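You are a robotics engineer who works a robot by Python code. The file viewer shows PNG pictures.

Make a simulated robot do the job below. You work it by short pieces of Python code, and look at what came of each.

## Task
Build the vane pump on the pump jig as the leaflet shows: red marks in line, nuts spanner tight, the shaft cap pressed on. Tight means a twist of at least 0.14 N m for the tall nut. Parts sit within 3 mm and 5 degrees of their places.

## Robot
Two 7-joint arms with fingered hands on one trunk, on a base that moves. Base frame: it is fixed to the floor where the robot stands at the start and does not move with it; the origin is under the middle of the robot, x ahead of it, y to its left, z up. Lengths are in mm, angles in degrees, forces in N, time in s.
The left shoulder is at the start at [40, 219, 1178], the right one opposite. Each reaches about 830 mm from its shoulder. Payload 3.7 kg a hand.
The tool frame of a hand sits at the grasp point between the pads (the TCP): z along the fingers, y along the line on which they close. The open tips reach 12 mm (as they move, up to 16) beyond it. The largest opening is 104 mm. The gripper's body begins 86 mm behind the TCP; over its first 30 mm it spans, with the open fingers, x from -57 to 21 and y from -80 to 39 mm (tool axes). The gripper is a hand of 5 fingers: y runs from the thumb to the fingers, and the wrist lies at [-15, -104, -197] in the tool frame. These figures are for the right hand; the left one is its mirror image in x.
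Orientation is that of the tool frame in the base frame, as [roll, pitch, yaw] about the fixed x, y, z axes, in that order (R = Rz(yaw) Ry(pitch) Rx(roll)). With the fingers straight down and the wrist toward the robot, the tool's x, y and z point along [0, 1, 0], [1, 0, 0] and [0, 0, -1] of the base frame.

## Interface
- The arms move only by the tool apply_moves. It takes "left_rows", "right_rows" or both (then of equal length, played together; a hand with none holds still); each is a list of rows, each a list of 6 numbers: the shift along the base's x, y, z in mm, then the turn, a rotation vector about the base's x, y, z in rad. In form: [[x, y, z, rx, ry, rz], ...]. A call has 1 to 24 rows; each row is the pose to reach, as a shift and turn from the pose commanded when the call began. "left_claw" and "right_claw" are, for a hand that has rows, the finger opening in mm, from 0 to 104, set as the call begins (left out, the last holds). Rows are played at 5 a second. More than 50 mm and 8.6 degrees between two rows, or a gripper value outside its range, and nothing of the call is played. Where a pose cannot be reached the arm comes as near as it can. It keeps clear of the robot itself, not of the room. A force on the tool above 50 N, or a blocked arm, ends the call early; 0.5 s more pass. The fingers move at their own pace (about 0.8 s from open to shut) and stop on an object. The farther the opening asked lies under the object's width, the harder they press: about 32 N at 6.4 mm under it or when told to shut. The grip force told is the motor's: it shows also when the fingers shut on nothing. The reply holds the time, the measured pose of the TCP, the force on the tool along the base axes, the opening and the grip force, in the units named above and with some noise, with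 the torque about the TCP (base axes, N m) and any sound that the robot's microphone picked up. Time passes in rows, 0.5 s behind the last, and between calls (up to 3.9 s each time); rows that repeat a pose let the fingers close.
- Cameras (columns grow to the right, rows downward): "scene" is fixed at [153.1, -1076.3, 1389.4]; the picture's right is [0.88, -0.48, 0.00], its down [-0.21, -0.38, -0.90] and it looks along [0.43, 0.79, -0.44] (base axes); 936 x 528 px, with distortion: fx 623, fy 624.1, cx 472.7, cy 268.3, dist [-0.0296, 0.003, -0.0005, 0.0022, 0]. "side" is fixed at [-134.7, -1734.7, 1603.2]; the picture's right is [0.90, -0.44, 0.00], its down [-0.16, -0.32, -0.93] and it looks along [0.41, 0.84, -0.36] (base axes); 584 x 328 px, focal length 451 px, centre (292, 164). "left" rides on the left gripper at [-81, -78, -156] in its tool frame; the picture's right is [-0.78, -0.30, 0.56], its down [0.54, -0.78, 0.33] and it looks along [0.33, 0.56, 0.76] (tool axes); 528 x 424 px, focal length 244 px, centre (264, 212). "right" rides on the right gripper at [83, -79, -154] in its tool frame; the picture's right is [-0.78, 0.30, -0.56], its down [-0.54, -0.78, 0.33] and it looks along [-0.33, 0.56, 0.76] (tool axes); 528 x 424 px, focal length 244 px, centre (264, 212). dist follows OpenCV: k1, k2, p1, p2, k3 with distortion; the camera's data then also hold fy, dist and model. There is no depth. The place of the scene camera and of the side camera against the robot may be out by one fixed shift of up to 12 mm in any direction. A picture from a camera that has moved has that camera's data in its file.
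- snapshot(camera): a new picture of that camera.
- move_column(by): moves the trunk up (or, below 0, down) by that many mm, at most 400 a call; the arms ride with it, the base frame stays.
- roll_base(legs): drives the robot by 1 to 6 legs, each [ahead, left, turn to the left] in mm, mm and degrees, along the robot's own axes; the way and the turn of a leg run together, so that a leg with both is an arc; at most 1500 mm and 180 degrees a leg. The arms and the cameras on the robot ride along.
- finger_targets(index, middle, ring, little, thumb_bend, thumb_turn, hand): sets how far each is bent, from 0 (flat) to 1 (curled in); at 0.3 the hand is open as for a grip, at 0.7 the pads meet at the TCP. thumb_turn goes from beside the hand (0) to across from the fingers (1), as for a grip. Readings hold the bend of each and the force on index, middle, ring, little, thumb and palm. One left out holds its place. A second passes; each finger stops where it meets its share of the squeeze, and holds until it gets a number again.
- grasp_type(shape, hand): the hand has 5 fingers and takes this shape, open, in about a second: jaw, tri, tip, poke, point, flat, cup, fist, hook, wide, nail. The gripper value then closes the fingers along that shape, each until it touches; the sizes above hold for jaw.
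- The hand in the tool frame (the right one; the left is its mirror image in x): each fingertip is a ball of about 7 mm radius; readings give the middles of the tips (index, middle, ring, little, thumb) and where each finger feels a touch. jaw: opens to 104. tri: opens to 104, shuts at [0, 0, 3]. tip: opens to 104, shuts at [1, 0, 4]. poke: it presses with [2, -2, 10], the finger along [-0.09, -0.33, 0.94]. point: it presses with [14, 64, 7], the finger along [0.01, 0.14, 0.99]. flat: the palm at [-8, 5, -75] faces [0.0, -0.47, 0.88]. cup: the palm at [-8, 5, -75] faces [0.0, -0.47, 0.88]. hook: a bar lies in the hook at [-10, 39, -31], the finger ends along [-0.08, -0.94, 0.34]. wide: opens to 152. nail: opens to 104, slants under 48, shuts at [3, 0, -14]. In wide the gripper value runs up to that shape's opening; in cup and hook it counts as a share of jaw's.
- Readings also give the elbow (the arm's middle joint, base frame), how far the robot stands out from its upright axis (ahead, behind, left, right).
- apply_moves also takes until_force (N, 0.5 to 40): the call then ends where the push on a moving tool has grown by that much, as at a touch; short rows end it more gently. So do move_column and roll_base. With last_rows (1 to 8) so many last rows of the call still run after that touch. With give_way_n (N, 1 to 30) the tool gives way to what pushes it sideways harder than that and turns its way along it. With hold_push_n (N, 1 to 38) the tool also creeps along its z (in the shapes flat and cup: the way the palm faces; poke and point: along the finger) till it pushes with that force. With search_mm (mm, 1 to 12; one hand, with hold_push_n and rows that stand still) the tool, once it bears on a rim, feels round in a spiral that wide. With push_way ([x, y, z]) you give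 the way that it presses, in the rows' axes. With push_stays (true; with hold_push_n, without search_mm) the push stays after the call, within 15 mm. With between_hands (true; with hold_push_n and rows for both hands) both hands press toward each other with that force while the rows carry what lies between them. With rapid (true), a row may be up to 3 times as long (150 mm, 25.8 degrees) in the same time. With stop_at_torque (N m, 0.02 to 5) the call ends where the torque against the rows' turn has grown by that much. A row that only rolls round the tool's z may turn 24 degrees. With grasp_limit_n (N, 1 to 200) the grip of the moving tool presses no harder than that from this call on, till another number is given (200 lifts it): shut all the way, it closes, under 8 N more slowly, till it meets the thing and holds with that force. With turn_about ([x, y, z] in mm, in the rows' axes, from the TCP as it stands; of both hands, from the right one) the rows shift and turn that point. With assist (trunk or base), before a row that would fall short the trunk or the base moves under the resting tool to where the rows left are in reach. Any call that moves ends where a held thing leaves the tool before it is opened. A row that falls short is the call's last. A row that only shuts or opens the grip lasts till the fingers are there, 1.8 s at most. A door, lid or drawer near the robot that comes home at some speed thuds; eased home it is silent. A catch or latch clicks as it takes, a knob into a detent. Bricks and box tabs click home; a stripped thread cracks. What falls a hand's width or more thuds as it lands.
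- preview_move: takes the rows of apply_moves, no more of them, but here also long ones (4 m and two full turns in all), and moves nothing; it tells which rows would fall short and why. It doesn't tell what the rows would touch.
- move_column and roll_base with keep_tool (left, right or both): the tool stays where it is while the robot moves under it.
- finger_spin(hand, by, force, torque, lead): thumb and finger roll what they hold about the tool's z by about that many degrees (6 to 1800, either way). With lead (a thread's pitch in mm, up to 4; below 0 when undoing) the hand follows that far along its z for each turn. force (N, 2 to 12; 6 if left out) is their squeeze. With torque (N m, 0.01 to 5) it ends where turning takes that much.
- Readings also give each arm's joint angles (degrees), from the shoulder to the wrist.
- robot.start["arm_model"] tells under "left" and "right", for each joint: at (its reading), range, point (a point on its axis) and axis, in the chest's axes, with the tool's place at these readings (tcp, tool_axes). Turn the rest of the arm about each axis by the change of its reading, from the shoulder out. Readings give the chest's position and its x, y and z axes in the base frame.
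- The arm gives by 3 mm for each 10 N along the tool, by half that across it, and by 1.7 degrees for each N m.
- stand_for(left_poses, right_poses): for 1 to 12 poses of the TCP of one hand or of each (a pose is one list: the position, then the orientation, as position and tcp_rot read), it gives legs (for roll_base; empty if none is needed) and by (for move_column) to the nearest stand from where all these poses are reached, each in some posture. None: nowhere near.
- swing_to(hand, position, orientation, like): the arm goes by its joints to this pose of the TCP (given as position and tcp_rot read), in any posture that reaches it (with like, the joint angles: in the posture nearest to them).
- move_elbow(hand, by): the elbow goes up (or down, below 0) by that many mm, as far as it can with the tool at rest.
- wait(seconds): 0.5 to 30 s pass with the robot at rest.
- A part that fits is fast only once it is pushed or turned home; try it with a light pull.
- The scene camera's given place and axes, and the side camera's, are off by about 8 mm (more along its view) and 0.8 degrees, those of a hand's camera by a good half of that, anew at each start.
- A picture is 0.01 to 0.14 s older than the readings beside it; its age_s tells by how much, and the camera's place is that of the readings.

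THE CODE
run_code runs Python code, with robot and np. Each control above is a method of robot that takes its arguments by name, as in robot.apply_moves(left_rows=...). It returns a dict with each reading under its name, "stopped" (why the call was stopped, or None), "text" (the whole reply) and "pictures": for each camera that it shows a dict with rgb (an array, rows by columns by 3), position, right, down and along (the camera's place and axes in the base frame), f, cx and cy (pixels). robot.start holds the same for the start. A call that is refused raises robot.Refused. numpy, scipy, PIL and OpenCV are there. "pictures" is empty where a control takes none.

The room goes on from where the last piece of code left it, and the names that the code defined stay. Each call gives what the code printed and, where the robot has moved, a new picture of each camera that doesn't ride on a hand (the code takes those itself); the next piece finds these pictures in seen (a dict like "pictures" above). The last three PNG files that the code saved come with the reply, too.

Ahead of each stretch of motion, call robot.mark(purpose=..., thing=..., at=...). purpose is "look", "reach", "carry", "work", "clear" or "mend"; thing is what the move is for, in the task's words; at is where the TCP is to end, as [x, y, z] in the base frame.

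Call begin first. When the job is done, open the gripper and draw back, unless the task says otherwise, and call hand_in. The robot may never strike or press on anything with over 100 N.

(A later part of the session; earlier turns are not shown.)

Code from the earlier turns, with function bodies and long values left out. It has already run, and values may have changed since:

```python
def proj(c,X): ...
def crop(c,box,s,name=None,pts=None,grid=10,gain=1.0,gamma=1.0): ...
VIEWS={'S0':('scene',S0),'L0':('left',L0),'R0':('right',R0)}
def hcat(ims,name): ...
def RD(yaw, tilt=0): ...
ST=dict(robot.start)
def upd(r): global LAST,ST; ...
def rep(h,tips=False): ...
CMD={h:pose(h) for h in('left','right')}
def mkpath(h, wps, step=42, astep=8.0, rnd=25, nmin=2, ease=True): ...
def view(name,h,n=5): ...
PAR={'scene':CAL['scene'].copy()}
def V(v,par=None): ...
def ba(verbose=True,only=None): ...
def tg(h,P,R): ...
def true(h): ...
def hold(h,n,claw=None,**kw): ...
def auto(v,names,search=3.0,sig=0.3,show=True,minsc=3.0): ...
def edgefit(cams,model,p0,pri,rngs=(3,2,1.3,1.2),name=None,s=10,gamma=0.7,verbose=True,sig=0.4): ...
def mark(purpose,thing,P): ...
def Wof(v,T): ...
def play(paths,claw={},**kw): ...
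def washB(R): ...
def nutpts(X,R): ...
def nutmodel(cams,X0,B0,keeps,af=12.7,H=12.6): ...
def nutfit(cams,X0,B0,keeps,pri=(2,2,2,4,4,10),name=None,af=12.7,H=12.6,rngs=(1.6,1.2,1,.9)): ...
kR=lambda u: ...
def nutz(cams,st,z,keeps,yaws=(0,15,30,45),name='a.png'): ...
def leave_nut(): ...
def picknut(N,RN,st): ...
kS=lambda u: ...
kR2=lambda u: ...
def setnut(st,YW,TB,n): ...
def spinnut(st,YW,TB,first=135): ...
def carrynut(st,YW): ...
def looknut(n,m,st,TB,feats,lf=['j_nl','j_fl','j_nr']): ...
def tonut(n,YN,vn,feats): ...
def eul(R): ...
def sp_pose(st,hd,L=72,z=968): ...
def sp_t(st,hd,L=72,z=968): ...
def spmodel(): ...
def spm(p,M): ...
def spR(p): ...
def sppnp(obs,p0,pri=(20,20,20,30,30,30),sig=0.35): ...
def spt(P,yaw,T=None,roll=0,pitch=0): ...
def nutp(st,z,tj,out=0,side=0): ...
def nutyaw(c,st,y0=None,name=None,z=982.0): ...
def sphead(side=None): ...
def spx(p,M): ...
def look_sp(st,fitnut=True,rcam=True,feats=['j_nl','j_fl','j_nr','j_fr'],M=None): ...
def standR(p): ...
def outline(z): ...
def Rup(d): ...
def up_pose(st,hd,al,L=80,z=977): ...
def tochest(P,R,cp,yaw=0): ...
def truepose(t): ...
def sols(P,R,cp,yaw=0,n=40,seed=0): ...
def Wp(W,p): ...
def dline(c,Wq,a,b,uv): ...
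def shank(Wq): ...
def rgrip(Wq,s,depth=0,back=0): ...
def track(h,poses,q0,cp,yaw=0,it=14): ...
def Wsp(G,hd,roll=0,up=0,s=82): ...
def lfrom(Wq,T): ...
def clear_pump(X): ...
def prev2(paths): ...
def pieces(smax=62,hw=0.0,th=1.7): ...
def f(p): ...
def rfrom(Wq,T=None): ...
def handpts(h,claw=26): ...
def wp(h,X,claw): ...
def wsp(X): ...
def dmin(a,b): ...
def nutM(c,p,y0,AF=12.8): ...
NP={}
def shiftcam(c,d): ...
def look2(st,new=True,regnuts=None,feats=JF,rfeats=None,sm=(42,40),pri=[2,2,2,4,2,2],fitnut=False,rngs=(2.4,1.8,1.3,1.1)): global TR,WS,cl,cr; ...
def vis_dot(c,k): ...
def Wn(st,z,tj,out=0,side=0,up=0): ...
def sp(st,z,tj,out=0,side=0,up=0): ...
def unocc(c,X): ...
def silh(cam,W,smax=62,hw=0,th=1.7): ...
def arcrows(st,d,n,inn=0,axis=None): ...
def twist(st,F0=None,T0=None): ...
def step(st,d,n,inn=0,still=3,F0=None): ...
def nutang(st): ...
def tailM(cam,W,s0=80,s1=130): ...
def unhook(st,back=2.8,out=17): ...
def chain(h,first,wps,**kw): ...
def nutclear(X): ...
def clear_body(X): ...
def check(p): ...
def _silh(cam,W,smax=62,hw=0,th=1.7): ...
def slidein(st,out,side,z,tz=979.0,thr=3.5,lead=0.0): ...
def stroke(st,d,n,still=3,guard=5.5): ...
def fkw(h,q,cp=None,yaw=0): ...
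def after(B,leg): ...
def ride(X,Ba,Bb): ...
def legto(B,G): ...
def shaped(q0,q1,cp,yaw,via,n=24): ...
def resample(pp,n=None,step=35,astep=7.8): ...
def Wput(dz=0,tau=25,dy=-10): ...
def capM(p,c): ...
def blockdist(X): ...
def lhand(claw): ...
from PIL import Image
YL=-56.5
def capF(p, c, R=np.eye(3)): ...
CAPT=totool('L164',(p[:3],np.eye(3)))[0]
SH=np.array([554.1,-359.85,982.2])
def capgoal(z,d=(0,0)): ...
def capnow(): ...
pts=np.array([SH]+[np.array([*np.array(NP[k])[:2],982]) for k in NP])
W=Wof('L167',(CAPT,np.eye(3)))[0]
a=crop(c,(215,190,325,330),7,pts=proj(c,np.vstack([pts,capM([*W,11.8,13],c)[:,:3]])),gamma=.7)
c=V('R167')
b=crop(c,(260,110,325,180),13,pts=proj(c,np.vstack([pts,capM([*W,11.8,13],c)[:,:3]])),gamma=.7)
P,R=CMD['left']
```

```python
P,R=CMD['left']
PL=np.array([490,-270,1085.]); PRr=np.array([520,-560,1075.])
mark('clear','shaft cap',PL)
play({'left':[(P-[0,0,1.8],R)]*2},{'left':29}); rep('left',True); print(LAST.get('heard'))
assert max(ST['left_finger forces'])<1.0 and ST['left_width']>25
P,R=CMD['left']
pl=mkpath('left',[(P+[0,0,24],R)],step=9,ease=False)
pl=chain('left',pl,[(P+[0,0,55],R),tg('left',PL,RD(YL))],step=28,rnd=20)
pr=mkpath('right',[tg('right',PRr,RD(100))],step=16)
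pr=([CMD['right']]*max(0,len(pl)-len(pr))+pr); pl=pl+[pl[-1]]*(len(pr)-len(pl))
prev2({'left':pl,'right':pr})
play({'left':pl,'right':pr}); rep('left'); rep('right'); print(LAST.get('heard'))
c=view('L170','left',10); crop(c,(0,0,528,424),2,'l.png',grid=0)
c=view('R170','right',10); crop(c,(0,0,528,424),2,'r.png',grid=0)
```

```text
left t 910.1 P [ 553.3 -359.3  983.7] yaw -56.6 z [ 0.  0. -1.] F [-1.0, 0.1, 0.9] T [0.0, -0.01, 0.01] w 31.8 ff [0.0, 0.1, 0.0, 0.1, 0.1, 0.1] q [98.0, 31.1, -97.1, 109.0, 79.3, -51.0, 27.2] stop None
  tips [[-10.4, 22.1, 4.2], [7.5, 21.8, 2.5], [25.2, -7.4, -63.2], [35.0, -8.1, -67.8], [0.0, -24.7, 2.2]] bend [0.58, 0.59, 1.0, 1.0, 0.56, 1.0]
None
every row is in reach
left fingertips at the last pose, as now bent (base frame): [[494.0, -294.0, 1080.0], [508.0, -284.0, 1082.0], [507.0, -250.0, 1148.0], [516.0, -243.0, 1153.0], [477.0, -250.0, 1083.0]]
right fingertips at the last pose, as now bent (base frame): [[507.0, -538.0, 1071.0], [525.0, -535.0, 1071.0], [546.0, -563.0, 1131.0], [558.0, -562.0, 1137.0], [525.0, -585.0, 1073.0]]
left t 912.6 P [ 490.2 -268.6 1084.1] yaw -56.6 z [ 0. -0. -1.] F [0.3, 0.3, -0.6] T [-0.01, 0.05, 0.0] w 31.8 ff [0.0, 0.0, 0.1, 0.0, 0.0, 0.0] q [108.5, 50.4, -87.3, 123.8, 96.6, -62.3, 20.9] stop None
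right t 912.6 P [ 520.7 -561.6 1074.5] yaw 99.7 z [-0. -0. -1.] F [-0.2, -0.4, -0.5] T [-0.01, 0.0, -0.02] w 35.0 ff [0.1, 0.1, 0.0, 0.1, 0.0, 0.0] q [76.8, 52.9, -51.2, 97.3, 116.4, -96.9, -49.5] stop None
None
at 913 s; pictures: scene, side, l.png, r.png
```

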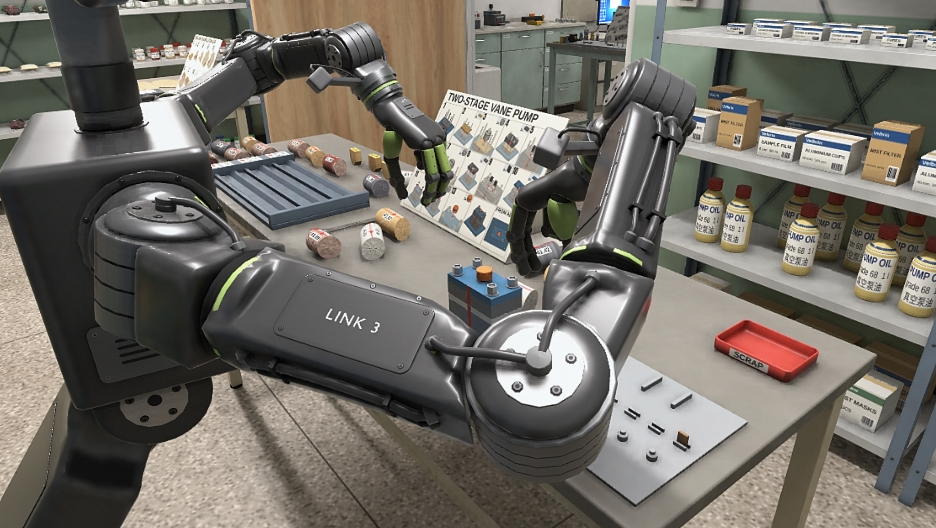

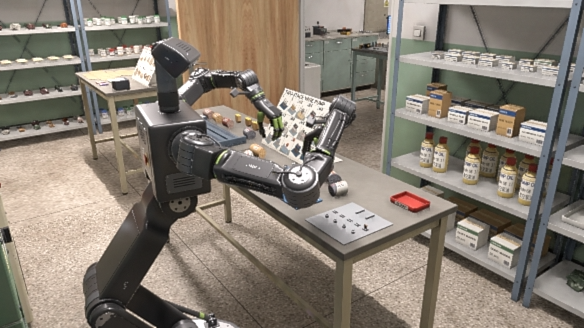

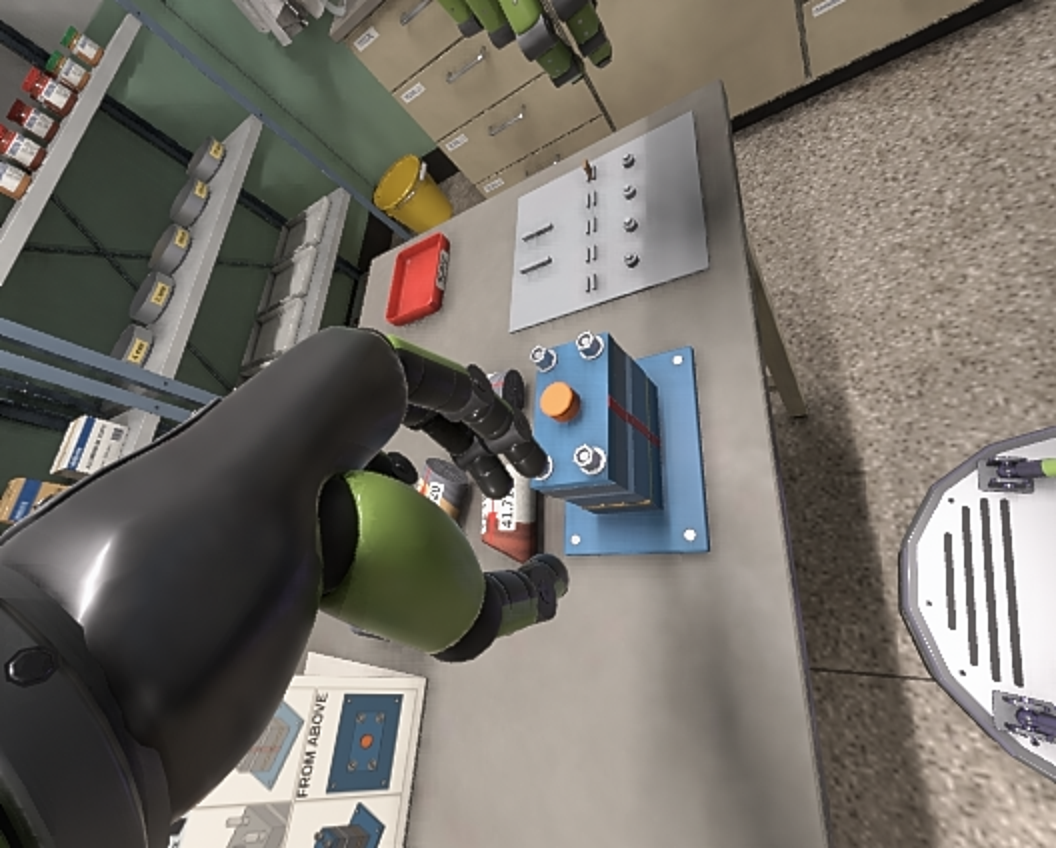

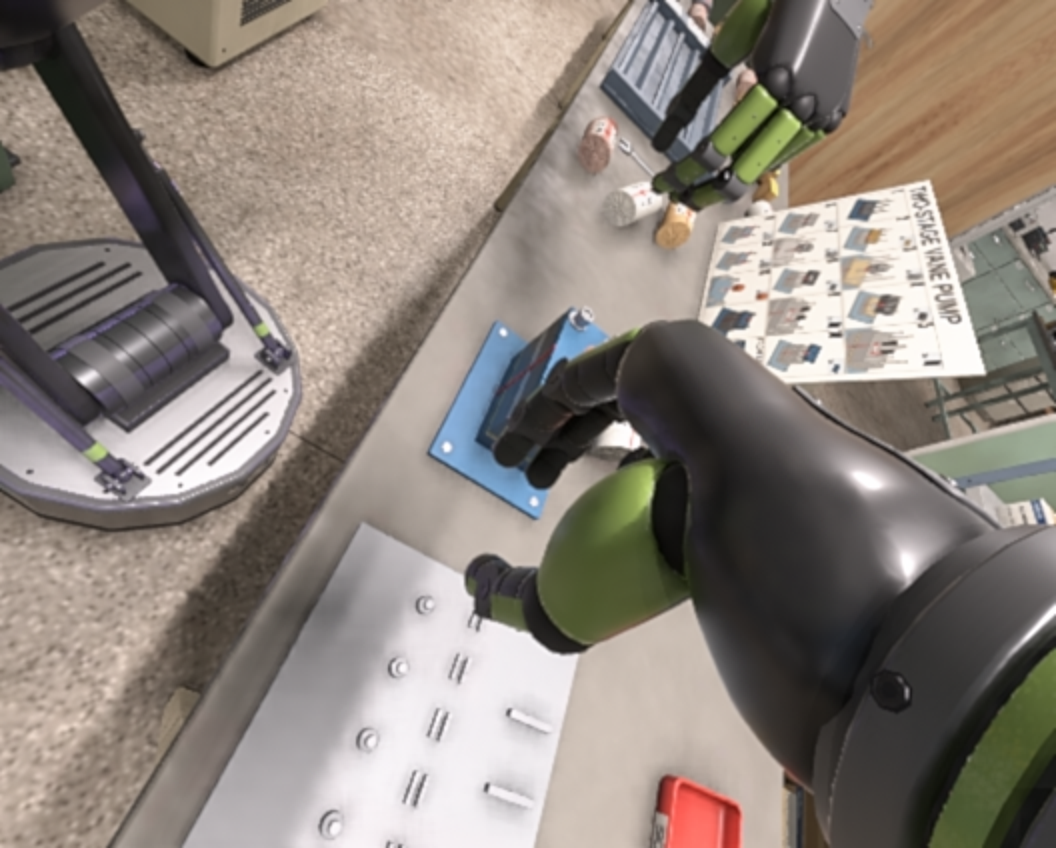

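```python
auto('L170',['j_nl','j_fl','j_nr'],5,show=False); ba(False); print(PAR['vL170'])
s=view('S171','scene',10)
cs=[V('L170'),V('S171')]
p=edgefit(cs,lambda p,i:capM(p,cs[i]),[554.1,-359.7,971,11.8,13.05],[3,3,3,.1,.1],name='a.png',rngs=(2,1.5,1.2,1.2))
c=V('L170')
im1=crop(c,(255,155,365,290),7,gamma=.75,grid=0); im2=crop(s,(435,245,545,330),8,gamma=.75,grid=0)
hcat([im1,im2],'b.png')
s0=VIEWS['S0'][1]
a=crop(s0,(190,80,830,510),1.7,grid=0); b=crop(s,(190,80,830,510),1.7,grid=0)
o=Image.new('RGB',(a.width,a.height*2)); o.paste(a,(0,0)); o.paste(b,(0,a.height)); o.save('c.png')
```

```text
[-1.37  0.68  4.09 -0.43  0.1  -0.03]
edgefit [ 554.37 -359.95  972.77   11.82   13.03] 
   sd [0.16 0.13 0.16 0.07 0.09] rms px 0.21
at 913 s; pictures: a.png, b.png, c.png
```

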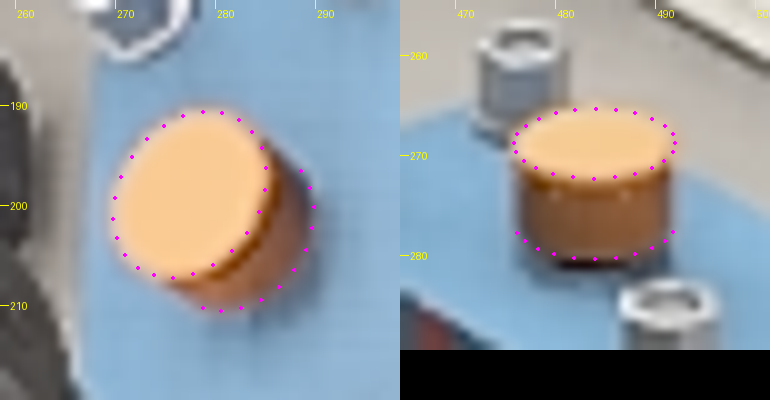

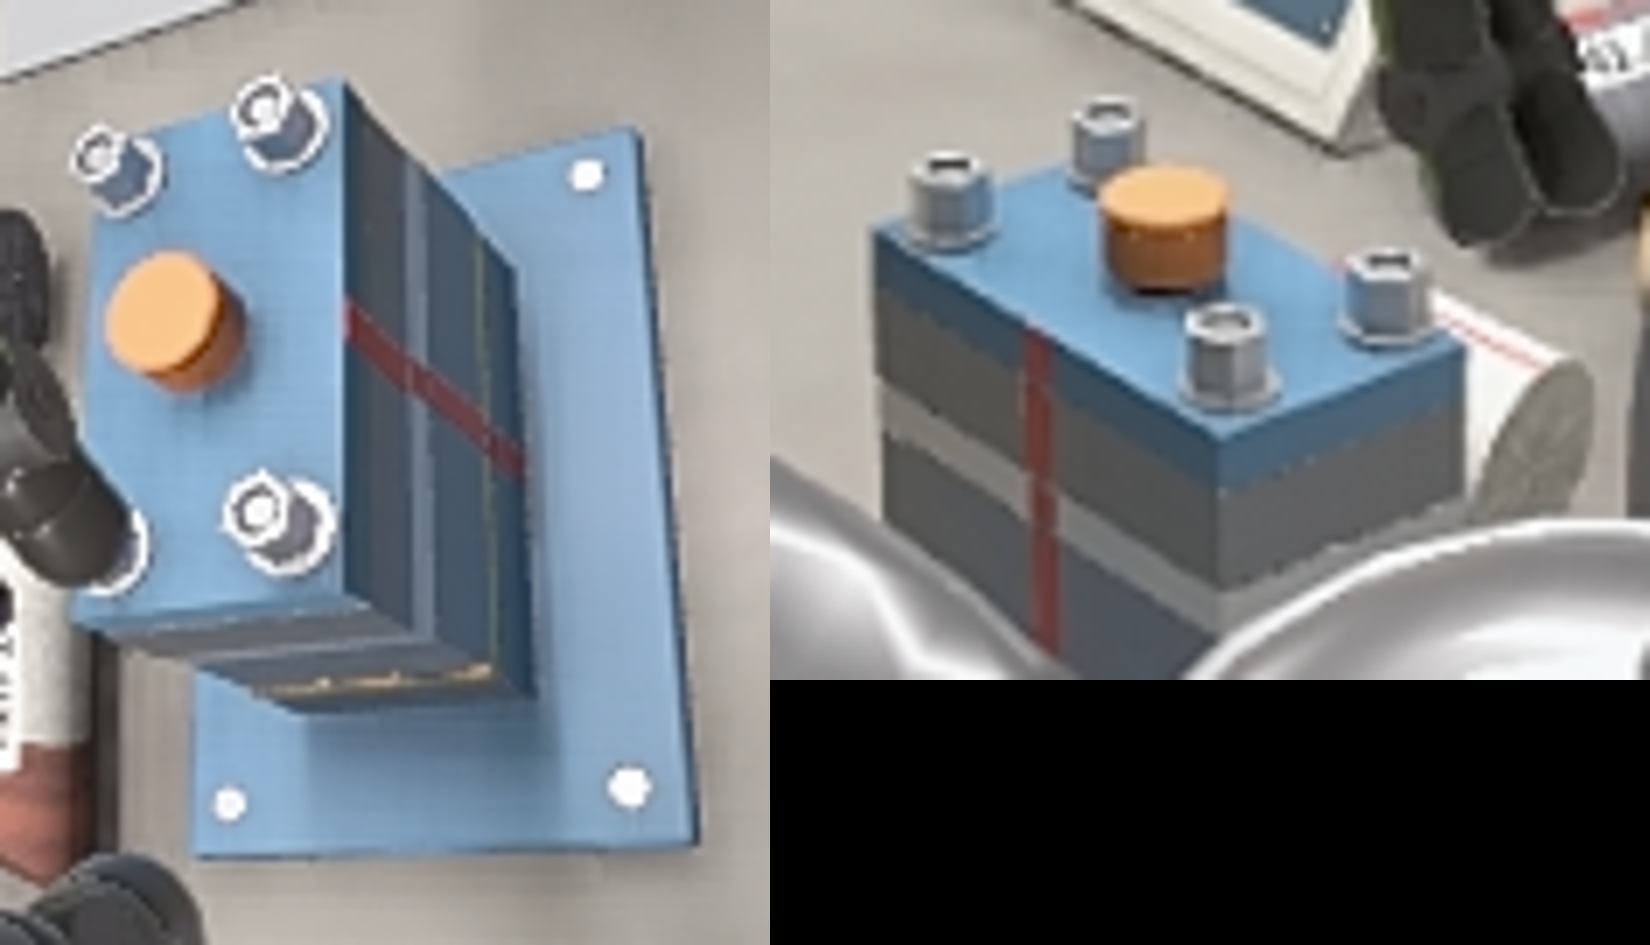

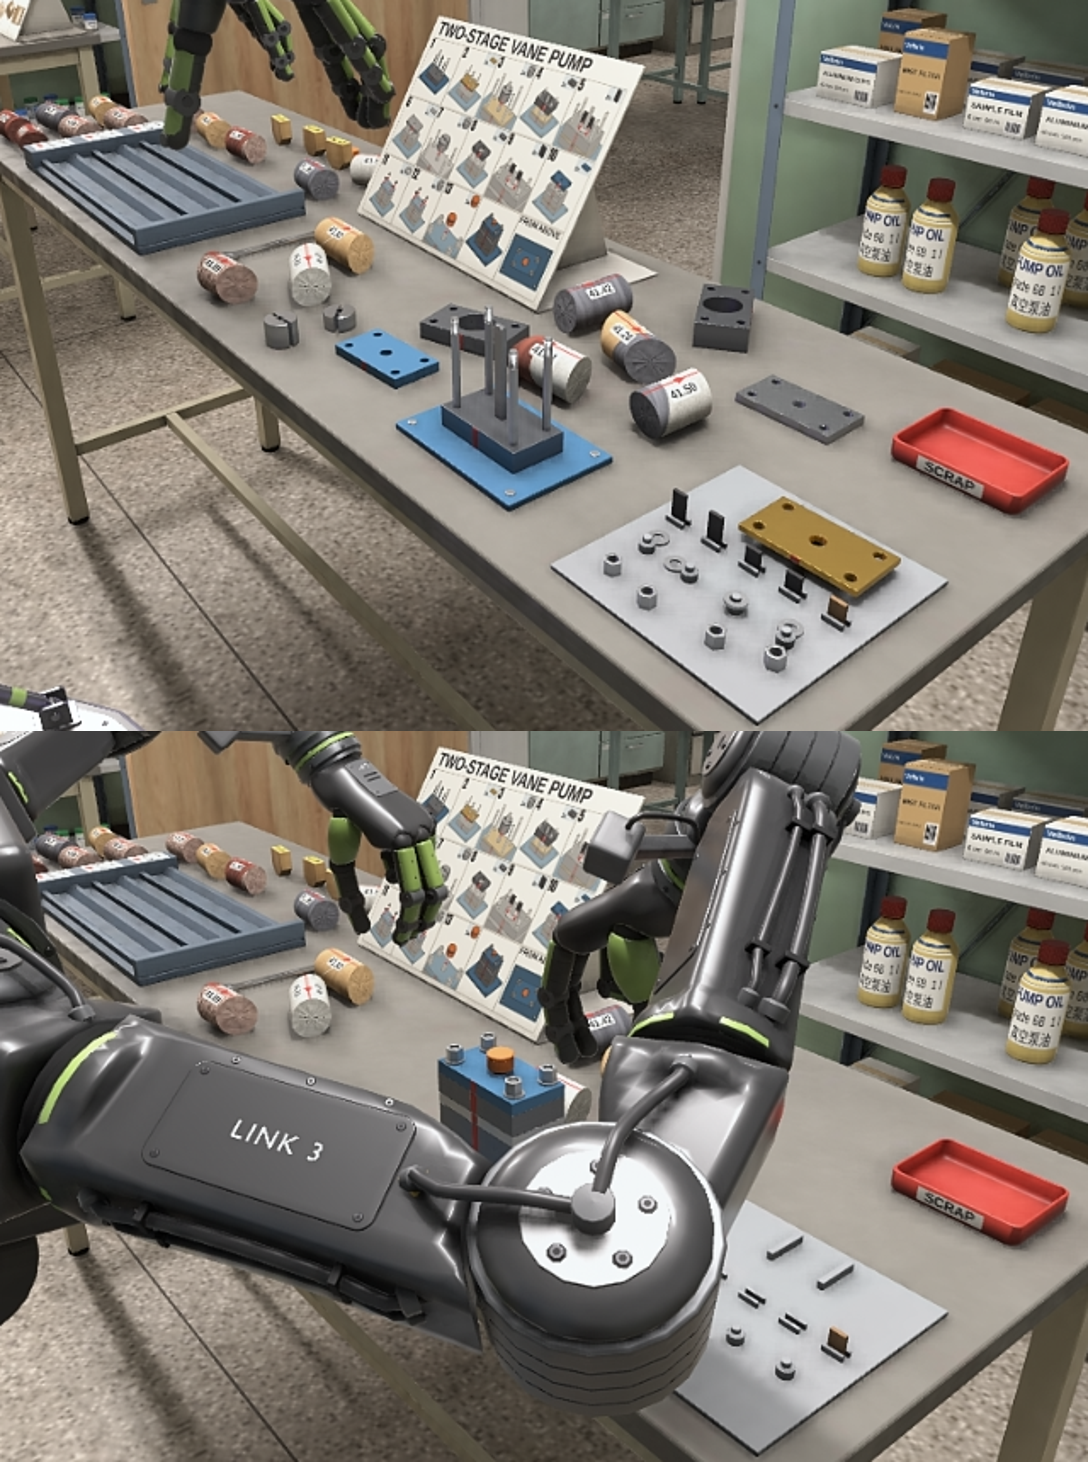

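Request:
hand_in()

```text
Handed in.
```

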